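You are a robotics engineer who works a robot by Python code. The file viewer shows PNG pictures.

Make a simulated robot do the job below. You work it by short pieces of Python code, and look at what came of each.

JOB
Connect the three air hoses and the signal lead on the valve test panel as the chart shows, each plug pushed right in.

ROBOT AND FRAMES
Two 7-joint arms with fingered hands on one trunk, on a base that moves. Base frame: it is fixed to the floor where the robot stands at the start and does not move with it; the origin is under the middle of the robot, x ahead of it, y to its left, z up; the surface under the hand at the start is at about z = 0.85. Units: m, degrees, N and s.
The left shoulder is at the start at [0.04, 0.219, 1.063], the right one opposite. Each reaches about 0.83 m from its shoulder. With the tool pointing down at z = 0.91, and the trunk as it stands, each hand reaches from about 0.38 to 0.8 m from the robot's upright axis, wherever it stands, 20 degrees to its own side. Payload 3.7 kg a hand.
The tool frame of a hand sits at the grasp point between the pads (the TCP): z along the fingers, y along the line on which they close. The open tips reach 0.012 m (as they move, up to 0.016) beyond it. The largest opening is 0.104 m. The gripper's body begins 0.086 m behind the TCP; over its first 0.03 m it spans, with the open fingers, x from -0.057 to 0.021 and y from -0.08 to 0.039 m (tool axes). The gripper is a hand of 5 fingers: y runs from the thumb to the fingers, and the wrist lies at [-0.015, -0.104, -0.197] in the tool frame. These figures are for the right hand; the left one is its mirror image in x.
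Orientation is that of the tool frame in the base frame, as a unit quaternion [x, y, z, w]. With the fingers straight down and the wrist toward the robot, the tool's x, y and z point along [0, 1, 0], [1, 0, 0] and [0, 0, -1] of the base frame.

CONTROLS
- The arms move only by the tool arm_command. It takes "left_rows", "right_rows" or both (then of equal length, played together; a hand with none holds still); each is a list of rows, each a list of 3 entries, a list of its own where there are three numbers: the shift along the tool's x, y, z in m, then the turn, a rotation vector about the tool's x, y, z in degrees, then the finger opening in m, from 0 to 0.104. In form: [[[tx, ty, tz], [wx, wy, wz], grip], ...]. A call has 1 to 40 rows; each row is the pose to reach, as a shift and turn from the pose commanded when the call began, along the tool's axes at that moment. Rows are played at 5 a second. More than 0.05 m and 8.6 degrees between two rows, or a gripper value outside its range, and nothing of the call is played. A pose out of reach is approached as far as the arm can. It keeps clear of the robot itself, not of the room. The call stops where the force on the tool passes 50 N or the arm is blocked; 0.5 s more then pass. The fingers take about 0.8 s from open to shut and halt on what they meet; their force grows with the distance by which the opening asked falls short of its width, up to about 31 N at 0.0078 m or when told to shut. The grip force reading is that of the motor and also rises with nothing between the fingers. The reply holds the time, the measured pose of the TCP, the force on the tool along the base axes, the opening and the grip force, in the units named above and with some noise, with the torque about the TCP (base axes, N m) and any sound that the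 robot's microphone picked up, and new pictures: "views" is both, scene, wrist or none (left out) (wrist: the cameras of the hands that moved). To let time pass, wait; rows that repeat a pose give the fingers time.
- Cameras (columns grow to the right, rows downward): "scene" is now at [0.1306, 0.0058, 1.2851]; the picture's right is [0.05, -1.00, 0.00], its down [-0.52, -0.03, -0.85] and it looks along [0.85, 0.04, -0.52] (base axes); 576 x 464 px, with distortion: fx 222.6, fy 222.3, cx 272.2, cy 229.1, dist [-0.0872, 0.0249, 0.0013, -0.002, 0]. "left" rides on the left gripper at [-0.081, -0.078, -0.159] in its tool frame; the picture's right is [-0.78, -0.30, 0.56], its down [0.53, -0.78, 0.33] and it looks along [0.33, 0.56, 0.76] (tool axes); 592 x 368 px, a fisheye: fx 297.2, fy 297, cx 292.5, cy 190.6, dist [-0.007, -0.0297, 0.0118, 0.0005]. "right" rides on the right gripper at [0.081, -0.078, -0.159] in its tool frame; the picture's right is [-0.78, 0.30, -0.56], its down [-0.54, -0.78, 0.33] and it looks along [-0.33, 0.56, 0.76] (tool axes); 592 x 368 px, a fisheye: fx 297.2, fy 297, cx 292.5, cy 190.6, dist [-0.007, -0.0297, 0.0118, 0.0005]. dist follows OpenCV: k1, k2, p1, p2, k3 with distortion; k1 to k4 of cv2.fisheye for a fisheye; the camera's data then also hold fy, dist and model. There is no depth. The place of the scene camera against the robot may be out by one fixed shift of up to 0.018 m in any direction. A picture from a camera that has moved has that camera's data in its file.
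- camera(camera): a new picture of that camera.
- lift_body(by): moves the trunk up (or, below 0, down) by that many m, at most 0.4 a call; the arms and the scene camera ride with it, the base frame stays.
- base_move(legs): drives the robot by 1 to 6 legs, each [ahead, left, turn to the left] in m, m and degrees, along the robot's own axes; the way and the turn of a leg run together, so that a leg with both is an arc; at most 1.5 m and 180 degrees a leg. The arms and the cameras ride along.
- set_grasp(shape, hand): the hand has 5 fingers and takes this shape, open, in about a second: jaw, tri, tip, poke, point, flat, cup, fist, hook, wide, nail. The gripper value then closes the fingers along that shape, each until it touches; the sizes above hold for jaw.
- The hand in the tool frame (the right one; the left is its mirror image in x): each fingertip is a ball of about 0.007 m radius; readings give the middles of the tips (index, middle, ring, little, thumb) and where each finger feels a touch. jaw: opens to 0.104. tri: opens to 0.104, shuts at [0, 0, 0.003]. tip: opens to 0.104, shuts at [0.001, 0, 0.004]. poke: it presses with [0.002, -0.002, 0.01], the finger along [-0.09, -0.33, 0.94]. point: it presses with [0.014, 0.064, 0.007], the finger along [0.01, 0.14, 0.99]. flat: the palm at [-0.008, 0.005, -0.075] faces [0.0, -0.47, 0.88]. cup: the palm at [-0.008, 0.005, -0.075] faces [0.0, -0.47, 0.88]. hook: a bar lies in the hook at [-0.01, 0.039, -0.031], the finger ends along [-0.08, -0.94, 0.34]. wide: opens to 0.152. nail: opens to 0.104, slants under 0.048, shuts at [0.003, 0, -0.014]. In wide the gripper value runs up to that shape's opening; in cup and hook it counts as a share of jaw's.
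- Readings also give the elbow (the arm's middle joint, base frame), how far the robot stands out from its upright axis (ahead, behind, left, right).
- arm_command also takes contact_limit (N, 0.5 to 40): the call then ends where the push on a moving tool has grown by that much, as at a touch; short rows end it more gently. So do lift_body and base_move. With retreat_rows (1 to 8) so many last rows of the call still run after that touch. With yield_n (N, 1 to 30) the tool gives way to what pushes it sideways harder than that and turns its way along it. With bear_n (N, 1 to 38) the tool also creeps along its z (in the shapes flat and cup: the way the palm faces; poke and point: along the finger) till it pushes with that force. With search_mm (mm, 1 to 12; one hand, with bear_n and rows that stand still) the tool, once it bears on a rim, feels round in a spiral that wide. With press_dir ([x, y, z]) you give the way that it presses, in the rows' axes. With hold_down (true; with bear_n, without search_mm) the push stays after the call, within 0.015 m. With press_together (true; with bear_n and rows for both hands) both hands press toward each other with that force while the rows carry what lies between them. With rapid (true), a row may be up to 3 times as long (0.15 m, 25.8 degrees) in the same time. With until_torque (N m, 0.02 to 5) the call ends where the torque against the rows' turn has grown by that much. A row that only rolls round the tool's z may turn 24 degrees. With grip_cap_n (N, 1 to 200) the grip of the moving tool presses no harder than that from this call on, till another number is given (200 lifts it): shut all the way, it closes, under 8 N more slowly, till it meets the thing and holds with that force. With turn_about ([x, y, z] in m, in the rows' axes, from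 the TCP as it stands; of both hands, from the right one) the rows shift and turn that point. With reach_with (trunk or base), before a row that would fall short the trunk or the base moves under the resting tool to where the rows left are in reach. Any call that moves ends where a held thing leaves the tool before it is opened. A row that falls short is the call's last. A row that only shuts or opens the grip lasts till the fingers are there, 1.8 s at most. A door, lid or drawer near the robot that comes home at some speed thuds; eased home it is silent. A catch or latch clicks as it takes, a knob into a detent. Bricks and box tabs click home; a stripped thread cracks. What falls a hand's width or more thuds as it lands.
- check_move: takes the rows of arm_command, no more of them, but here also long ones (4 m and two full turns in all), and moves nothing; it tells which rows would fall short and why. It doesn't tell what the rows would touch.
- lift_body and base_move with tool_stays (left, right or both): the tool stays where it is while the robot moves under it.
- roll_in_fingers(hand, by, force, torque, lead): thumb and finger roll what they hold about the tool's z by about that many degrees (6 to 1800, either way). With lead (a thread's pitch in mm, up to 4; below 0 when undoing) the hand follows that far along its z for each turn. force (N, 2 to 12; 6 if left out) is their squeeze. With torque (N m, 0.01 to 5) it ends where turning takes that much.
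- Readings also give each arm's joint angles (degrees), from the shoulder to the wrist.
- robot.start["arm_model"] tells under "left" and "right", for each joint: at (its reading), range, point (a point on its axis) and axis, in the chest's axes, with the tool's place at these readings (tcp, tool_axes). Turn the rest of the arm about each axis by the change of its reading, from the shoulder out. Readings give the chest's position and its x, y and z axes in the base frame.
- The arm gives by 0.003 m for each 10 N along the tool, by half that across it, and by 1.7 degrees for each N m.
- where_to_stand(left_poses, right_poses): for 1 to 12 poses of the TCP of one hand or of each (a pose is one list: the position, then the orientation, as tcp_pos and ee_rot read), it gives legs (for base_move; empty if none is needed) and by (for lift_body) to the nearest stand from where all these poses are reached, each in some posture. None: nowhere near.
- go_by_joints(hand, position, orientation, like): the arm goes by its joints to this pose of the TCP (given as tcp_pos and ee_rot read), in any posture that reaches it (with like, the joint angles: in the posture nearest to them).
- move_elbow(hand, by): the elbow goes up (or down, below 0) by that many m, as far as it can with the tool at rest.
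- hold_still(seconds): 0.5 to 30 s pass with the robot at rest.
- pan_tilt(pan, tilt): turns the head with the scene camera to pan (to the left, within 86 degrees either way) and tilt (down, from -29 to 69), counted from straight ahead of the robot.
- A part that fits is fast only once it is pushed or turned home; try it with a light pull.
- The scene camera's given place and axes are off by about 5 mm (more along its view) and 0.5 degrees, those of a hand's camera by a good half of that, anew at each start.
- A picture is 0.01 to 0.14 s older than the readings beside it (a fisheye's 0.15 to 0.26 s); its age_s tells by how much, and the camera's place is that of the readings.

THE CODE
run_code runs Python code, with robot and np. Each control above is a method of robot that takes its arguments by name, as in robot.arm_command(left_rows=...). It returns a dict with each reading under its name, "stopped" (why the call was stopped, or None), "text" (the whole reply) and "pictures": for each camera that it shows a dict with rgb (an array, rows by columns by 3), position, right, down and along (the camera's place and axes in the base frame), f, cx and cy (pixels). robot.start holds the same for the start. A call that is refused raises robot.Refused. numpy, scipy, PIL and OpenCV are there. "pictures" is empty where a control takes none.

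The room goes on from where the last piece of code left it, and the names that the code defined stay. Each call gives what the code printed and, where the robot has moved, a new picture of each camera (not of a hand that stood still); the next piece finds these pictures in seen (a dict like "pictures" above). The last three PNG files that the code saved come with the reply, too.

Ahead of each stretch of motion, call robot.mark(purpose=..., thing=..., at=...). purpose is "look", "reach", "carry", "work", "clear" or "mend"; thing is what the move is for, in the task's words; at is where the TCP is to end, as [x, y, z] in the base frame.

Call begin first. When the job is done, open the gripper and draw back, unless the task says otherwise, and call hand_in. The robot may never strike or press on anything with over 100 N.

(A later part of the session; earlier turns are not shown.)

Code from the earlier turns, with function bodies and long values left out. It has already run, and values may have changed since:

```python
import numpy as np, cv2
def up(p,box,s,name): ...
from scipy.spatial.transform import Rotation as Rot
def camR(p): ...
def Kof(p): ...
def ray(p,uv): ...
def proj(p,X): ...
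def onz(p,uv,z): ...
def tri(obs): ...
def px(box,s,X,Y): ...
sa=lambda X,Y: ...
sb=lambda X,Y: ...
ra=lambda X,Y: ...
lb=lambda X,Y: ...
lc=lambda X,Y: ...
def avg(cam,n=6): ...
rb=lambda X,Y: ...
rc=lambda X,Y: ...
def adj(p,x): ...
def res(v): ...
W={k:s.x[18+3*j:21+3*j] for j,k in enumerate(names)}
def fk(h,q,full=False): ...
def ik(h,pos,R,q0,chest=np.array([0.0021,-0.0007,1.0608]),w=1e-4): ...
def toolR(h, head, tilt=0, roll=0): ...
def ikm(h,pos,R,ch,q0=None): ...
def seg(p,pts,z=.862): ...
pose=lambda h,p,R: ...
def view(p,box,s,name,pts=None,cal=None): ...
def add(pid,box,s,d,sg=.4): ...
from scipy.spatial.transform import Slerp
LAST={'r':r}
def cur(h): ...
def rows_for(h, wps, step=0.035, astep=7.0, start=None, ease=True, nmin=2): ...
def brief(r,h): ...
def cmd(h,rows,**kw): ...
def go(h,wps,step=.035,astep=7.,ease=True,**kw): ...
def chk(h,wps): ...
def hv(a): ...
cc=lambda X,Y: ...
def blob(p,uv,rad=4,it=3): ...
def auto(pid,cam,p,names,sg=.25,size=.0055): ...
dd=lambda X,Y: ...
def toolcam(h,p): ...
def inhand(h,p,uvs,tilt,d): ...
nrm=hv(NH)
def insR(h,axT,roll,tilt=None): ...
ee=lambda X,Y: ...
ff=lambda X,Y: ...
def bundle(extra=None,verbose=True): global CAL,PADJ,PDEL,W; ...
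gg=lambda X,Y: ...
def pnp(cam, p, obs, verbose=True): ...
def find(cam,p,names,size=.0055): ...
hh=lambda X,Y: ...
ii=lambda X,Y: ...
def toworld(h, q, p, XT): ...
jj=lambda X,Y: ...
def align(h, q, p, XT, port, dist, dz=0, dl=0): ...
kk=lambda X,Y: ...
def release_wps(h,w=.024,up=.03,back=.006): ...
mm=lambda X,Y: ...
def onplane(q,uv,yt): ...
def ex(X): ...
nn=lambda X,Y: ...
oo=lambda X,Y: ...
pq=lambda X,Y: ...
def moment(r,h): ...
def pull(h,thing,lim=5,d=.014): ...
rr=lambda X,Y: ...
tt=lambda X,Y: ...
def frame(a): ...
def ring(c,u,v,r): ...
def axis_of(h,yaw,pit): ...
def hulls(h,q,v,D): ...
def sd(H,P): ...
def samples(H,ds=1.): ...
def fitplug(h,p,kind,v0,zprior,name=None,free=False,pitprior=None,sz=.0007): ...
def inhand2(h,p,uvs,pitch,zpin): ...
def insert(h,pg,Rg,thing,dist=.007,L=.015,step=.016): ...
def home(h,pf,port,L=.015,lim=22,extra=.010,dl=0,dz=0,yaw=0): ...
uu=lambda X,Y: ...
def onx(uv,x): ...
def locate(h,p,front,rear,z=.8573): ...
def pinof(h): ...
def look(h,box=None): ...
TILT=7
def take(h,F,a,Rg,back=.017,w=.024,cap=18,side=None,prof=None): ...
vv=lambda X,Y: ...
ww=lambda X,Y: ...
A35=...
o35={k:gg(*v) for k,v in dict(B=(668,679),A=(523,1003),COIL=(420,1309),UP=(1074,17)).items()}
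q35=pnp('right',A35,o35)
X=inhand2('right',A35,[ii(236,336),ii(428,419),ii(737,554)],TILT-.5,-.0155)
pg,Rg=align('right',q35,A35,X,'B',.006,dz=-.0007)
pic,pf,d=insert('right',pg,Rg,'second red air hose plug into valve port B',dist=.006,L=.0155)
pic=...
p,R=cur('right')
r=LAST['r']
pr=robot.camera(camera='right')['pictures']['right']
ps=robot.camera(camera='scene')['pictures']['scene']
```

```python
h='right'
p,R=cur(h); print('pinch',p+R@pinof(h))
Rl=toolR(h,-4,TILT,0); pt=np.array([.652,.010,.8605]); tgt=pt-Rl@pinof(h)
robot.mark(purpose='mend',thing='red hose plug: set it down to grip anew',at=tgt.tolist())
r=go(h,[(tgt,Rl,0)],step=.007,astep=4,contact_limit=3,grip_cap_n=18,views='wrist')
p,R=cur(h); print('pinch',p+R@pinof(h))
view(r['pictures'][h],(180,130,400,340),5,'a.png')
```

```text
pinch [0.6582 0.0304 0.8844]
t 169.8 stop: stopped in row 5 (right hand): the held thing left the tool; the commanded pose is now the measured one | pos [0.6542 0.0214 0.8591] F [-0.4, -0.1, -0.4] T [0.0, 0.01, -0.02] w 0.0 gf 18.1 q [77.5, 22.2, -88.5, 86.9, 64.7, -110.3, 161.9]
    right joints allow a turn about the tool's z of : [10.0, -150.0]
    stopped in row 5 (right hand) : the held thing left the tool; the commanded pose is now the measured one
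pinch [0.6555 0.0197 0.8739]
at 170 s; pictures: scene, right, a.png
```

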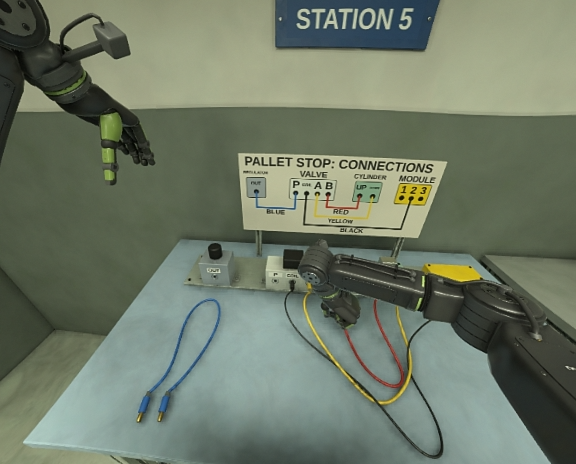

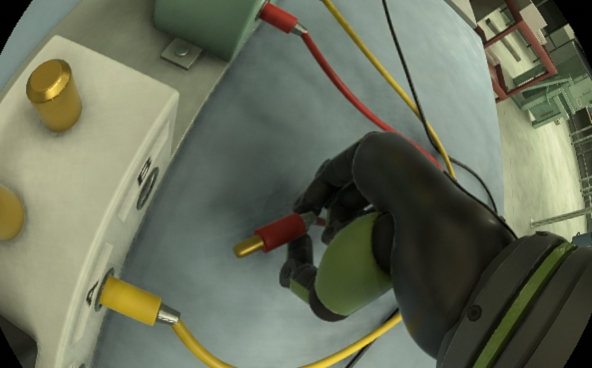

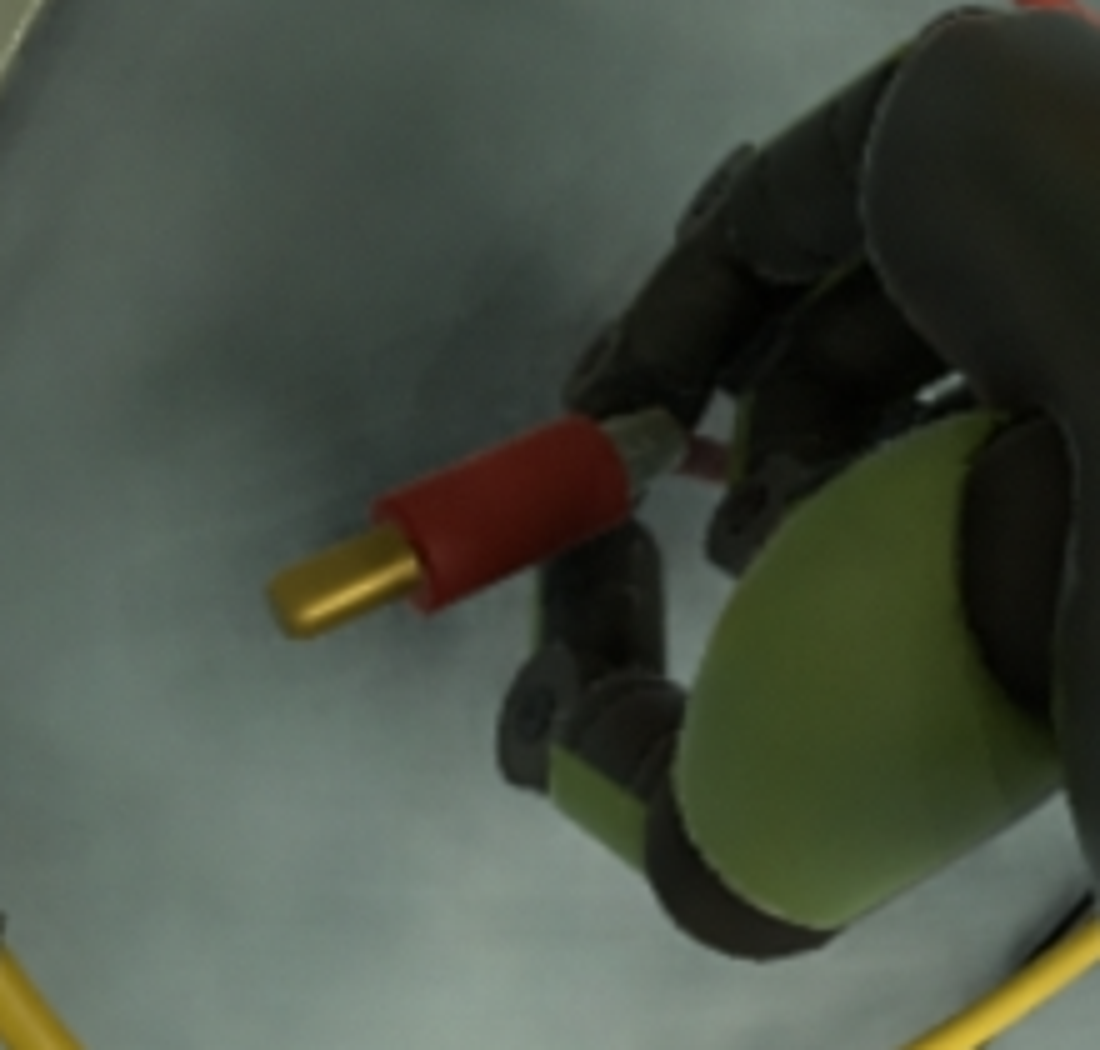

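```python
Rl=toolR(h,0,TILT,0); pt=np.array([.654,.013,.8605]); tgt=pt-Rl@pinof(h)
r=go(h,[(tgt,Rl,0),(tgt+[0,0,.0015],Rl,.032)],step=.006,astep=4,ease=False,contact_limit=3,grip_cap_n=18,views='wrist')
p,R=cur(h); print('pinch',p+R@pinof(h), r[h+'_fingertips'])
pr=robot.camera(camera='right')['pictures']['right']
view(pr,(180,130,400,340),5,'a.png')
```

```text
t 173.4 stop: None | pos [0.6524 0.0137 0.8476] F [-0.3, 0.2, 0.2] T [0.03, 0.02, 0.03] w 0.0282 gf 0.1 q [79.6, 19.2, -96.4, 86.8, 61.0, -112.1, 159.0]
    right joints allow a turn about the tool's z of : [20.0, -140.0]
pinch [0.6536 0.0147 0.8625] [[0.0021, 0.0206, -0.0139], [-0.0089, -0.0047, -0.0487], [-0.0254, -0.0056, -0.0595], [-0.0359, -0.0085, -0.0626], [0.0021, -0.0215, -0.0148]]
at 174 s; pictures: scene, right, a.png
```

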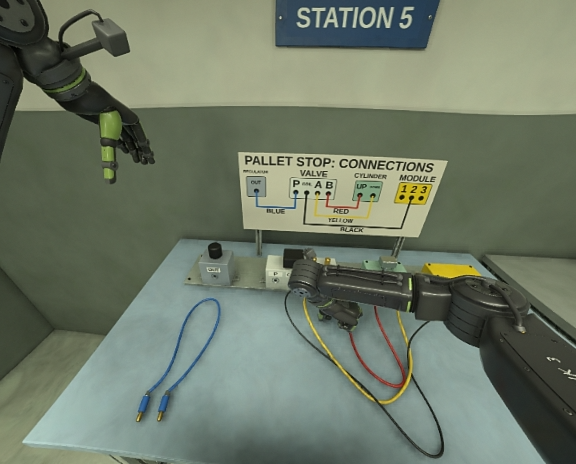

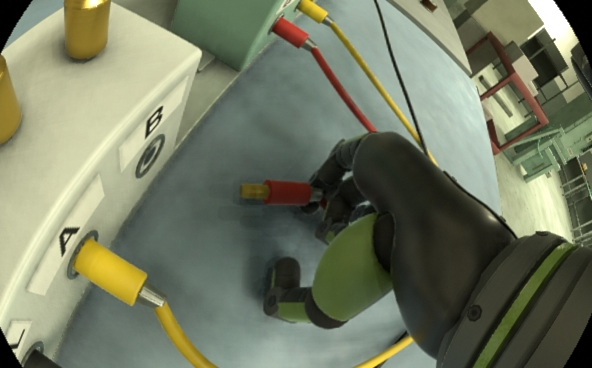

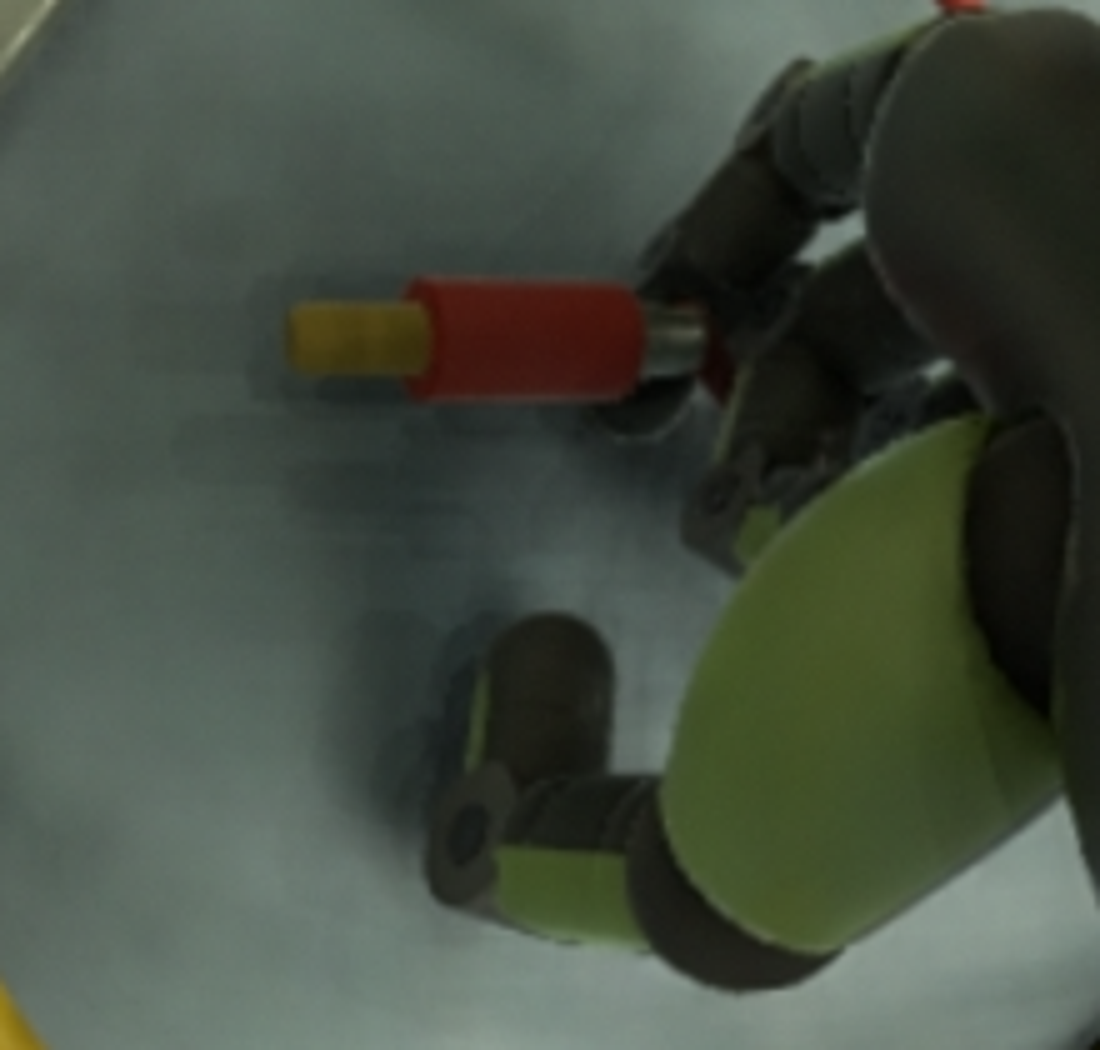

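```python
p,R=cur(h)
r=go(h,[(p+[0,-.002,.005],R,.042),(p+[0,-.005,.014],R,.052),(p+[0,-.008,.018],R,.066)],step=.004,ease=False,contact_limit=3,views='wrist')
p,R=cur(h); print(r[h+'_fingertips'],[np.round(p+R@np.array(t),4) for t in r[h+'_fingertips']])
pr=robot.camera(camera='right')['pictures']['right']
view(pr,(180,130,400,340),5,'a.png')
```

```text
t 175.4 stop: None | pos [0.6532 0.0057 0.8657] F [-0.5, -0.2, -0.8] T [0.0, 0.01, -0.02] w 0.0648 gf 0.0 q [86.1, 20.1, -102.5, 88.8, 67.8, -108.8, 160.9]
    right joints allow a turn about the tool's z of : [20.0, -140.0]
[[-0.0002, 0.0403, -0.0019], [-0.0083, -0.0046, -0.0473], [-0.0242, -0.0066, -0.0556], [-0.0372, -0.0075, -0.0628], [-0.0004, -0.0392, -0.0019]] [array([ 0.6527, -0.0346,  0.8676]), array([0.6393, 0.0103, 0.9117]), array([0.6225, 0.0124, 0.918 ]), array([0.6088, 0.0133, 0.9236]), array([0.6527, 0.0449, 0.8675])]
at 176 s; pictures: scene, right, a.png
```

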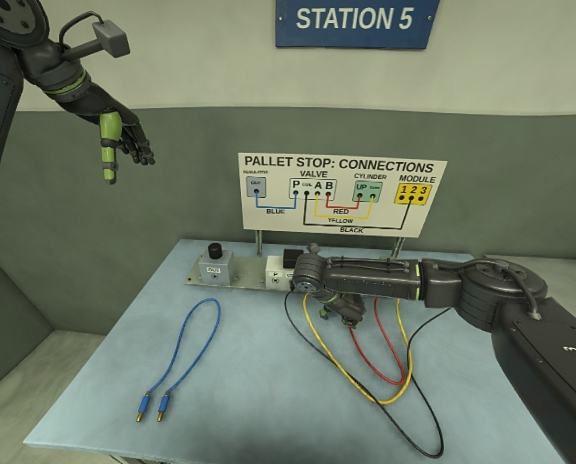

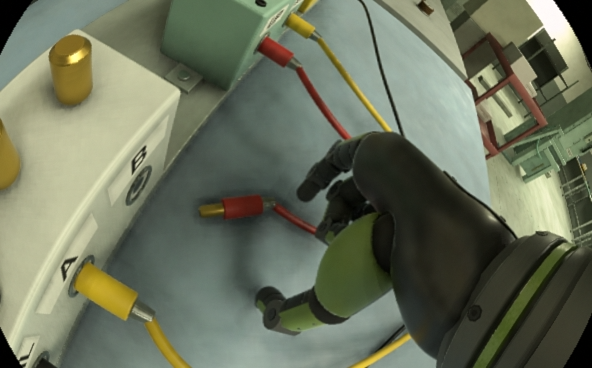

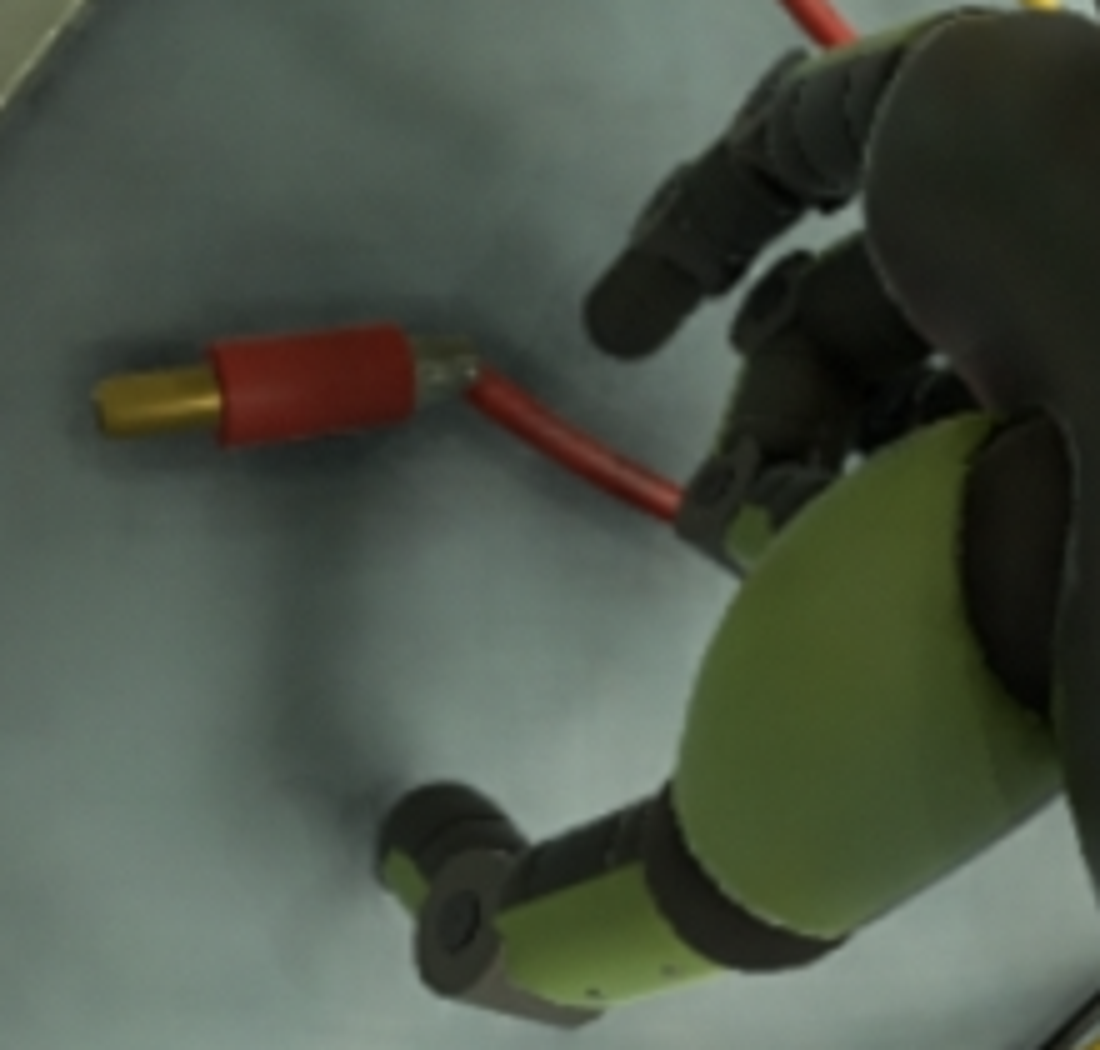

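```python
A=avg('right',4); bx=(180,170,300,250); view(A,bx,10,'a.png')
b0=(180,130,400,340)
F,a,hd=locate(h,A,px(b0,5,219,396),px(b0,5,405,372))
```

```text
front [0.6969 0.0026 0.8573] len 0.026900656863582686 heading 37.87919247863075
at 176 s; pictures: a.png
```

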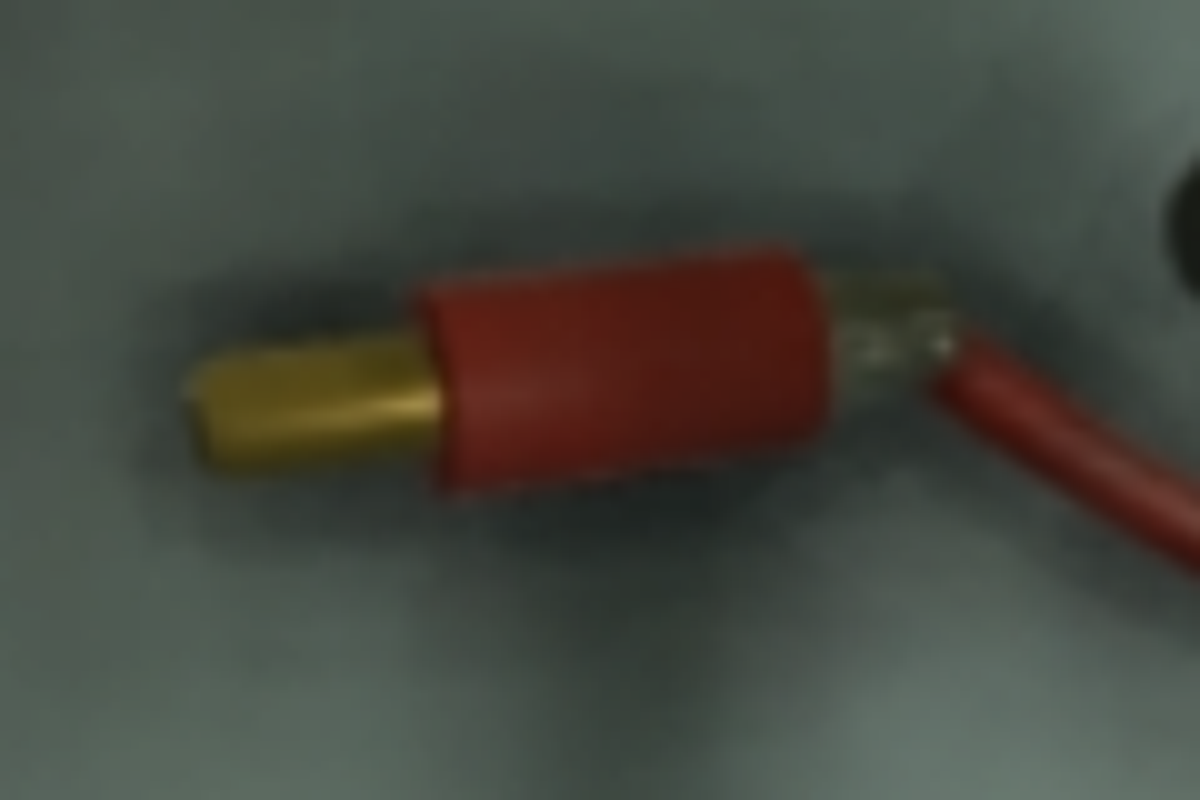

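```python
F,a,hd=locate(h,A,px(bx,10,430,390),px(bx,10,813,338))
Rg=toolR(h,hd,TILT,0); grasp=F-.017*a-Rg@pinof(h)
robot.mark(purpose='reach',thing='red hose plug',at=grasp.tolist())
p,R=cur(h)
wps=[(p+[.008,-.003,.011],toolR(h,12,TILT,0),.052),(grasp+[0,0,.028],Rg,.024)]
rows=rows_for(h,wps,.012,7); print(len(rows)); print(robot.check_move(right_rows=rows)['text'][:300])
r=cmd(h,rows)
A=avg('right',3); view(A,(200,160,360,330),8,'a.png')
```

```text
front [0.6974 0.0027 0.8573] len 0.027746526706497836 heading 38.288483521905874
8
every row is in reach
right fingertips at the last pose, as now bent (base frame): [[0.707, -0.041, 0.871], [0.669, -0.016, 0.915], [0.653, -0.024, 0.922], [0.643, -0.031, 0.927], [0.658, 0.022, 0.871]]
t 177.6 stop: None | pos [ 0.6842 -0.0096  0.8707] F [-0.3, -0.4, 0.4] T [0.02, -0.01, 0.01] w 0.0268 gf 5.4 q [90.7, 31.1, -108.3, 100.5, 52.6, -88.7, 129.5]
    right joints allow a turn about the tool's z of : [70.0, -90.0]
at 178 s; pictures: scene, right, a.png
```

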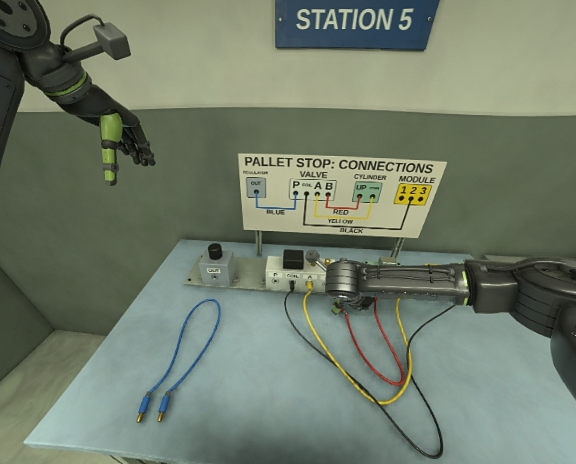

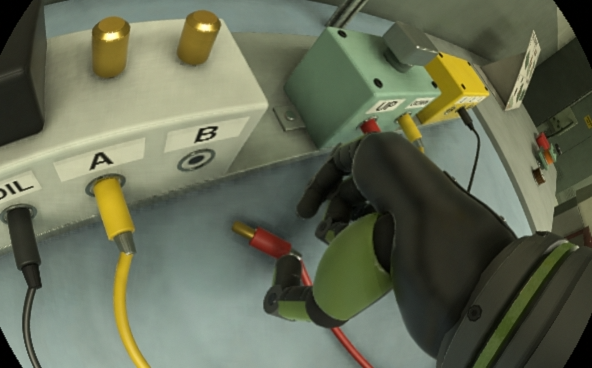

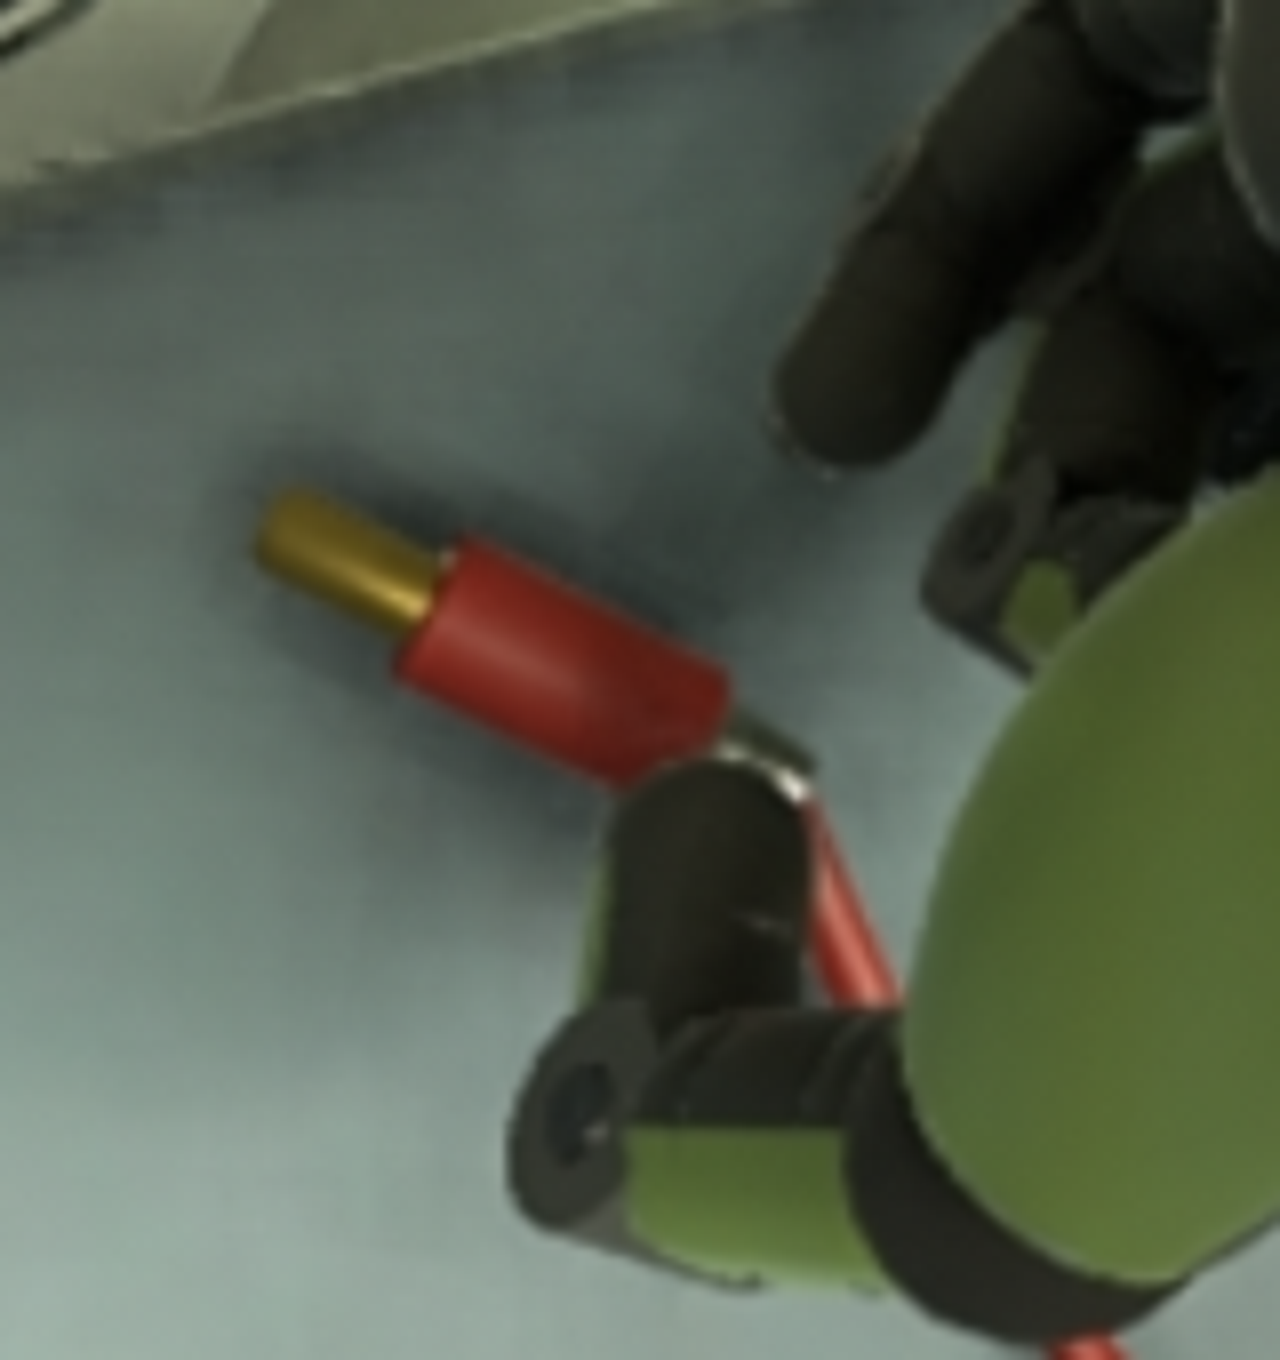

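```python
F,a,hd=locate(h,A,tt(430,608),tt(680,740))
Rg=toolR(h,hd,TILT,0)
pic=take(h,F,a,Rg,back=.016,w=.024,cap=16)
print(LAST['r']['text'].split('right_tcp_pos')[1][:700])
A=avg('right',3); view(A,(220,170,360,320),8,'a.png')
```

```text
front [0.6981 0.0036 0.8573] len 0.024729900578923516 heading 37.713162837079665
t 179.6 stop: stopped in row 6 (right hand): the force on the tool changed by as much as was asked; the commanded pose now lies on the row's line, as far along as the tool got | pos [ 0.684  -0.0072  0.843 ] F [-0.1, 0.5, 1.3] T [-0.02, 0.0, 0.0] w 0.0248 gf 0.1 q [88.3, 29.6, -110.1, 98.6, 50.4, -86.8, 131.9]
    right_touch : [None, None, None, None, [-0.0027, -0.0226, -0.0075]]
    right joints allow a turn about the tool's z of : [70.0, -90.0]
    stopped in row 6 (right hand) : the force on the tool changed by as much as was asked; the commanded pose now lies on the row's line, as far along as the tool got
pinch at [ 0.6842 -0.0057  0.8579] aim [ 0.6854 -0.0062  0.8573]
t 180.7 stop: None | pos [ 0.6844 -0.0071  0.8429] F [0.9, -0.1, -0.1] T [0.0, 0.02, -0.02] w 0.0099 gf 16.4 q [88.3, 29.5, -110.1, 98.6, 50.4, -86.9, 132.0]
    left_mean force : [-0.08, -0.02, 0.24]
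    right_mean force : [0.16, -0.05, 0.54]
    right_touch : [[0.0046, 0.0058, -0.0147], None, None, None, [0.0016, -0.0076, -0.0152]]
    right joints allow a turn about the tool's z of : [70.0, -90.0]
[[0.0028, 0.01, -0.0138], [-0.0087, -0.0041, -0.0496], [-0.0255, -0.0071, -0.0567], [-0.0359, -0.0084, -0.0629], [0.0026, -0.0141, -0.0155]]
: [0.6844, -0.0071, 0.8429]
right_ee_rot: [0.944, 0.323, 0.061, -0.018]
right_contact_force: [0.9, -0.1, -0.1]
right_mean force: [0.16, -0.05, 0.54]
right_ft_torque: [0.0, 0.02, -0.02]
right_grip_width: 0.0099
right_grasp_force: 16.4
right_shape: nail
right_fingertips: [[0.0028, 0.01, -0.0138], [-0.0087, -0.0041, -0.0496], [-0.0255, -0.0071, -0.0567], [-0.0359, -0.0084, -0.0629], [0.0026, -0.0141, -0.0155]]
right_touch: [[0.0046, 0.0058, -0.0147], -, -, -, [0.0016, -0.0076, -0.0152]]
right_joint angles: [88.3, 29.5, -110.1, 98.6, 50.4, -86.9, 132.0]
right_elbow: [0.4721, -0.1986, 1.1388]
right joints allow a turn about the tool's z of: [70.0, -90.0]
trunk travel left (down, up): [-0.394, 0.0
at 181 s; pictures: scene, right, a.png
```

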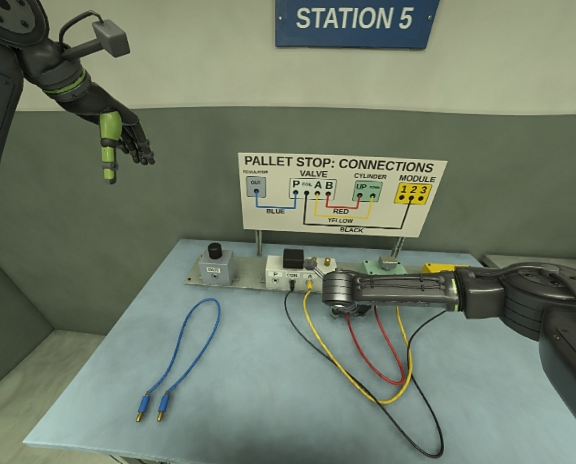

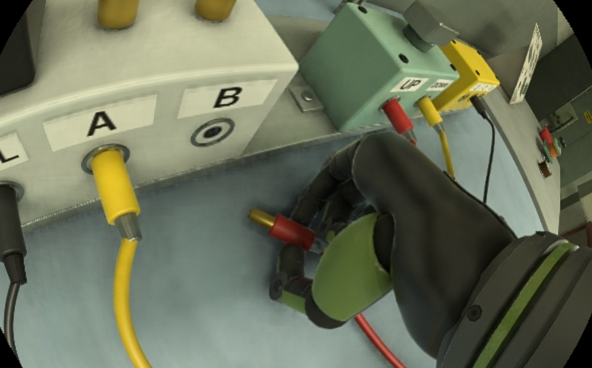

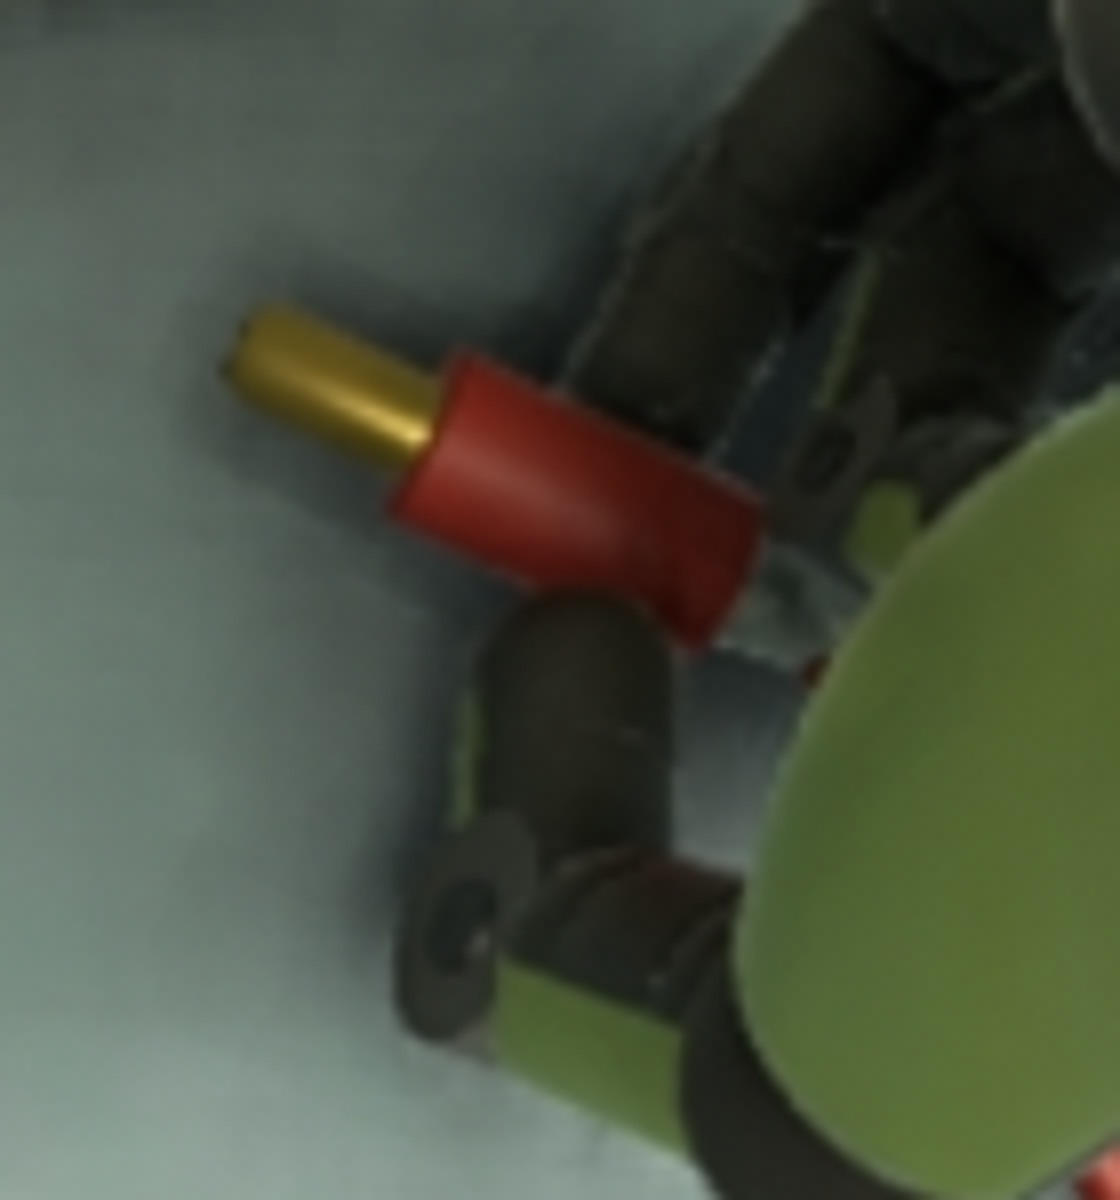

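```python
XT=inhand2(h,A,[ii(240,338),ii(425,432),ii(730,578)],TILT,-.0148)
axT=(XT[0]-XT[-1])/np.linalg.norm(XT[0]-XT[-1]); tipT=XT[0]
Ri=insR(h,axT,18); pre=W['B']-.026*nrm-Ri@tipT
p,R=cur(h); print(p,pre)
robot.mark(purpose='carry',thing='red hose plug to port B',at=pre.tolist())
Rm=Slerp([0,1],Rot.from_matrix([R,Ri]))(.15).as_matrix()
rows=rows_for(h,[(p+[0,0,.014],Rm,0),(pre,Ri,0)],.012,6); print(len(rows),robot.check_move(right_rows=rows)['text'][:200])
r=cmd(h,rows,grip_cap_n=16)
A,Sx,b=look(h)
```

```text
[[ 0.0345 -0.0009 -0.0109]
 [ 0.0191 -0.0004 -0.0128]
 [-0.0077  0.0008 -0.0161]] yaw -2.3 [0.0155 0.027 ]
[ 0.6844 -0.0071  0.8429] [0.6839 0.041  0.8868]
10 every row is in reach
right fingertips at the last pose, as now bent (base frame): [[0.684, 0.026, 0.897], [0.668, 0.03, 0.933], [0.652, 0.033, 0.94], [0.64, 0.033, 0.945], [0.684, 0.048, 0.906]]
t 183.2 stop: None | pos [0.6829 0.0392 0.8859] F [0.3, 0.2, 0.0] T [0.0, -0.03, 0.03] w 0.0086 gf 16.1 q [87.5, 22.7, -95.1, 83.3, 75.9, -99.1, 158.1]
    right_touch : [[0.0031, 0.0062, -0.0145], None, None, None, [0.0031, -0.008, -0.0163]]
    right joints allow a turn about the tool's z of : [30.0, -360.0]
scene box (281, 246, 371, 336)
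at 183 s; pictures: scene, right, a.png, b.png, c.png
```

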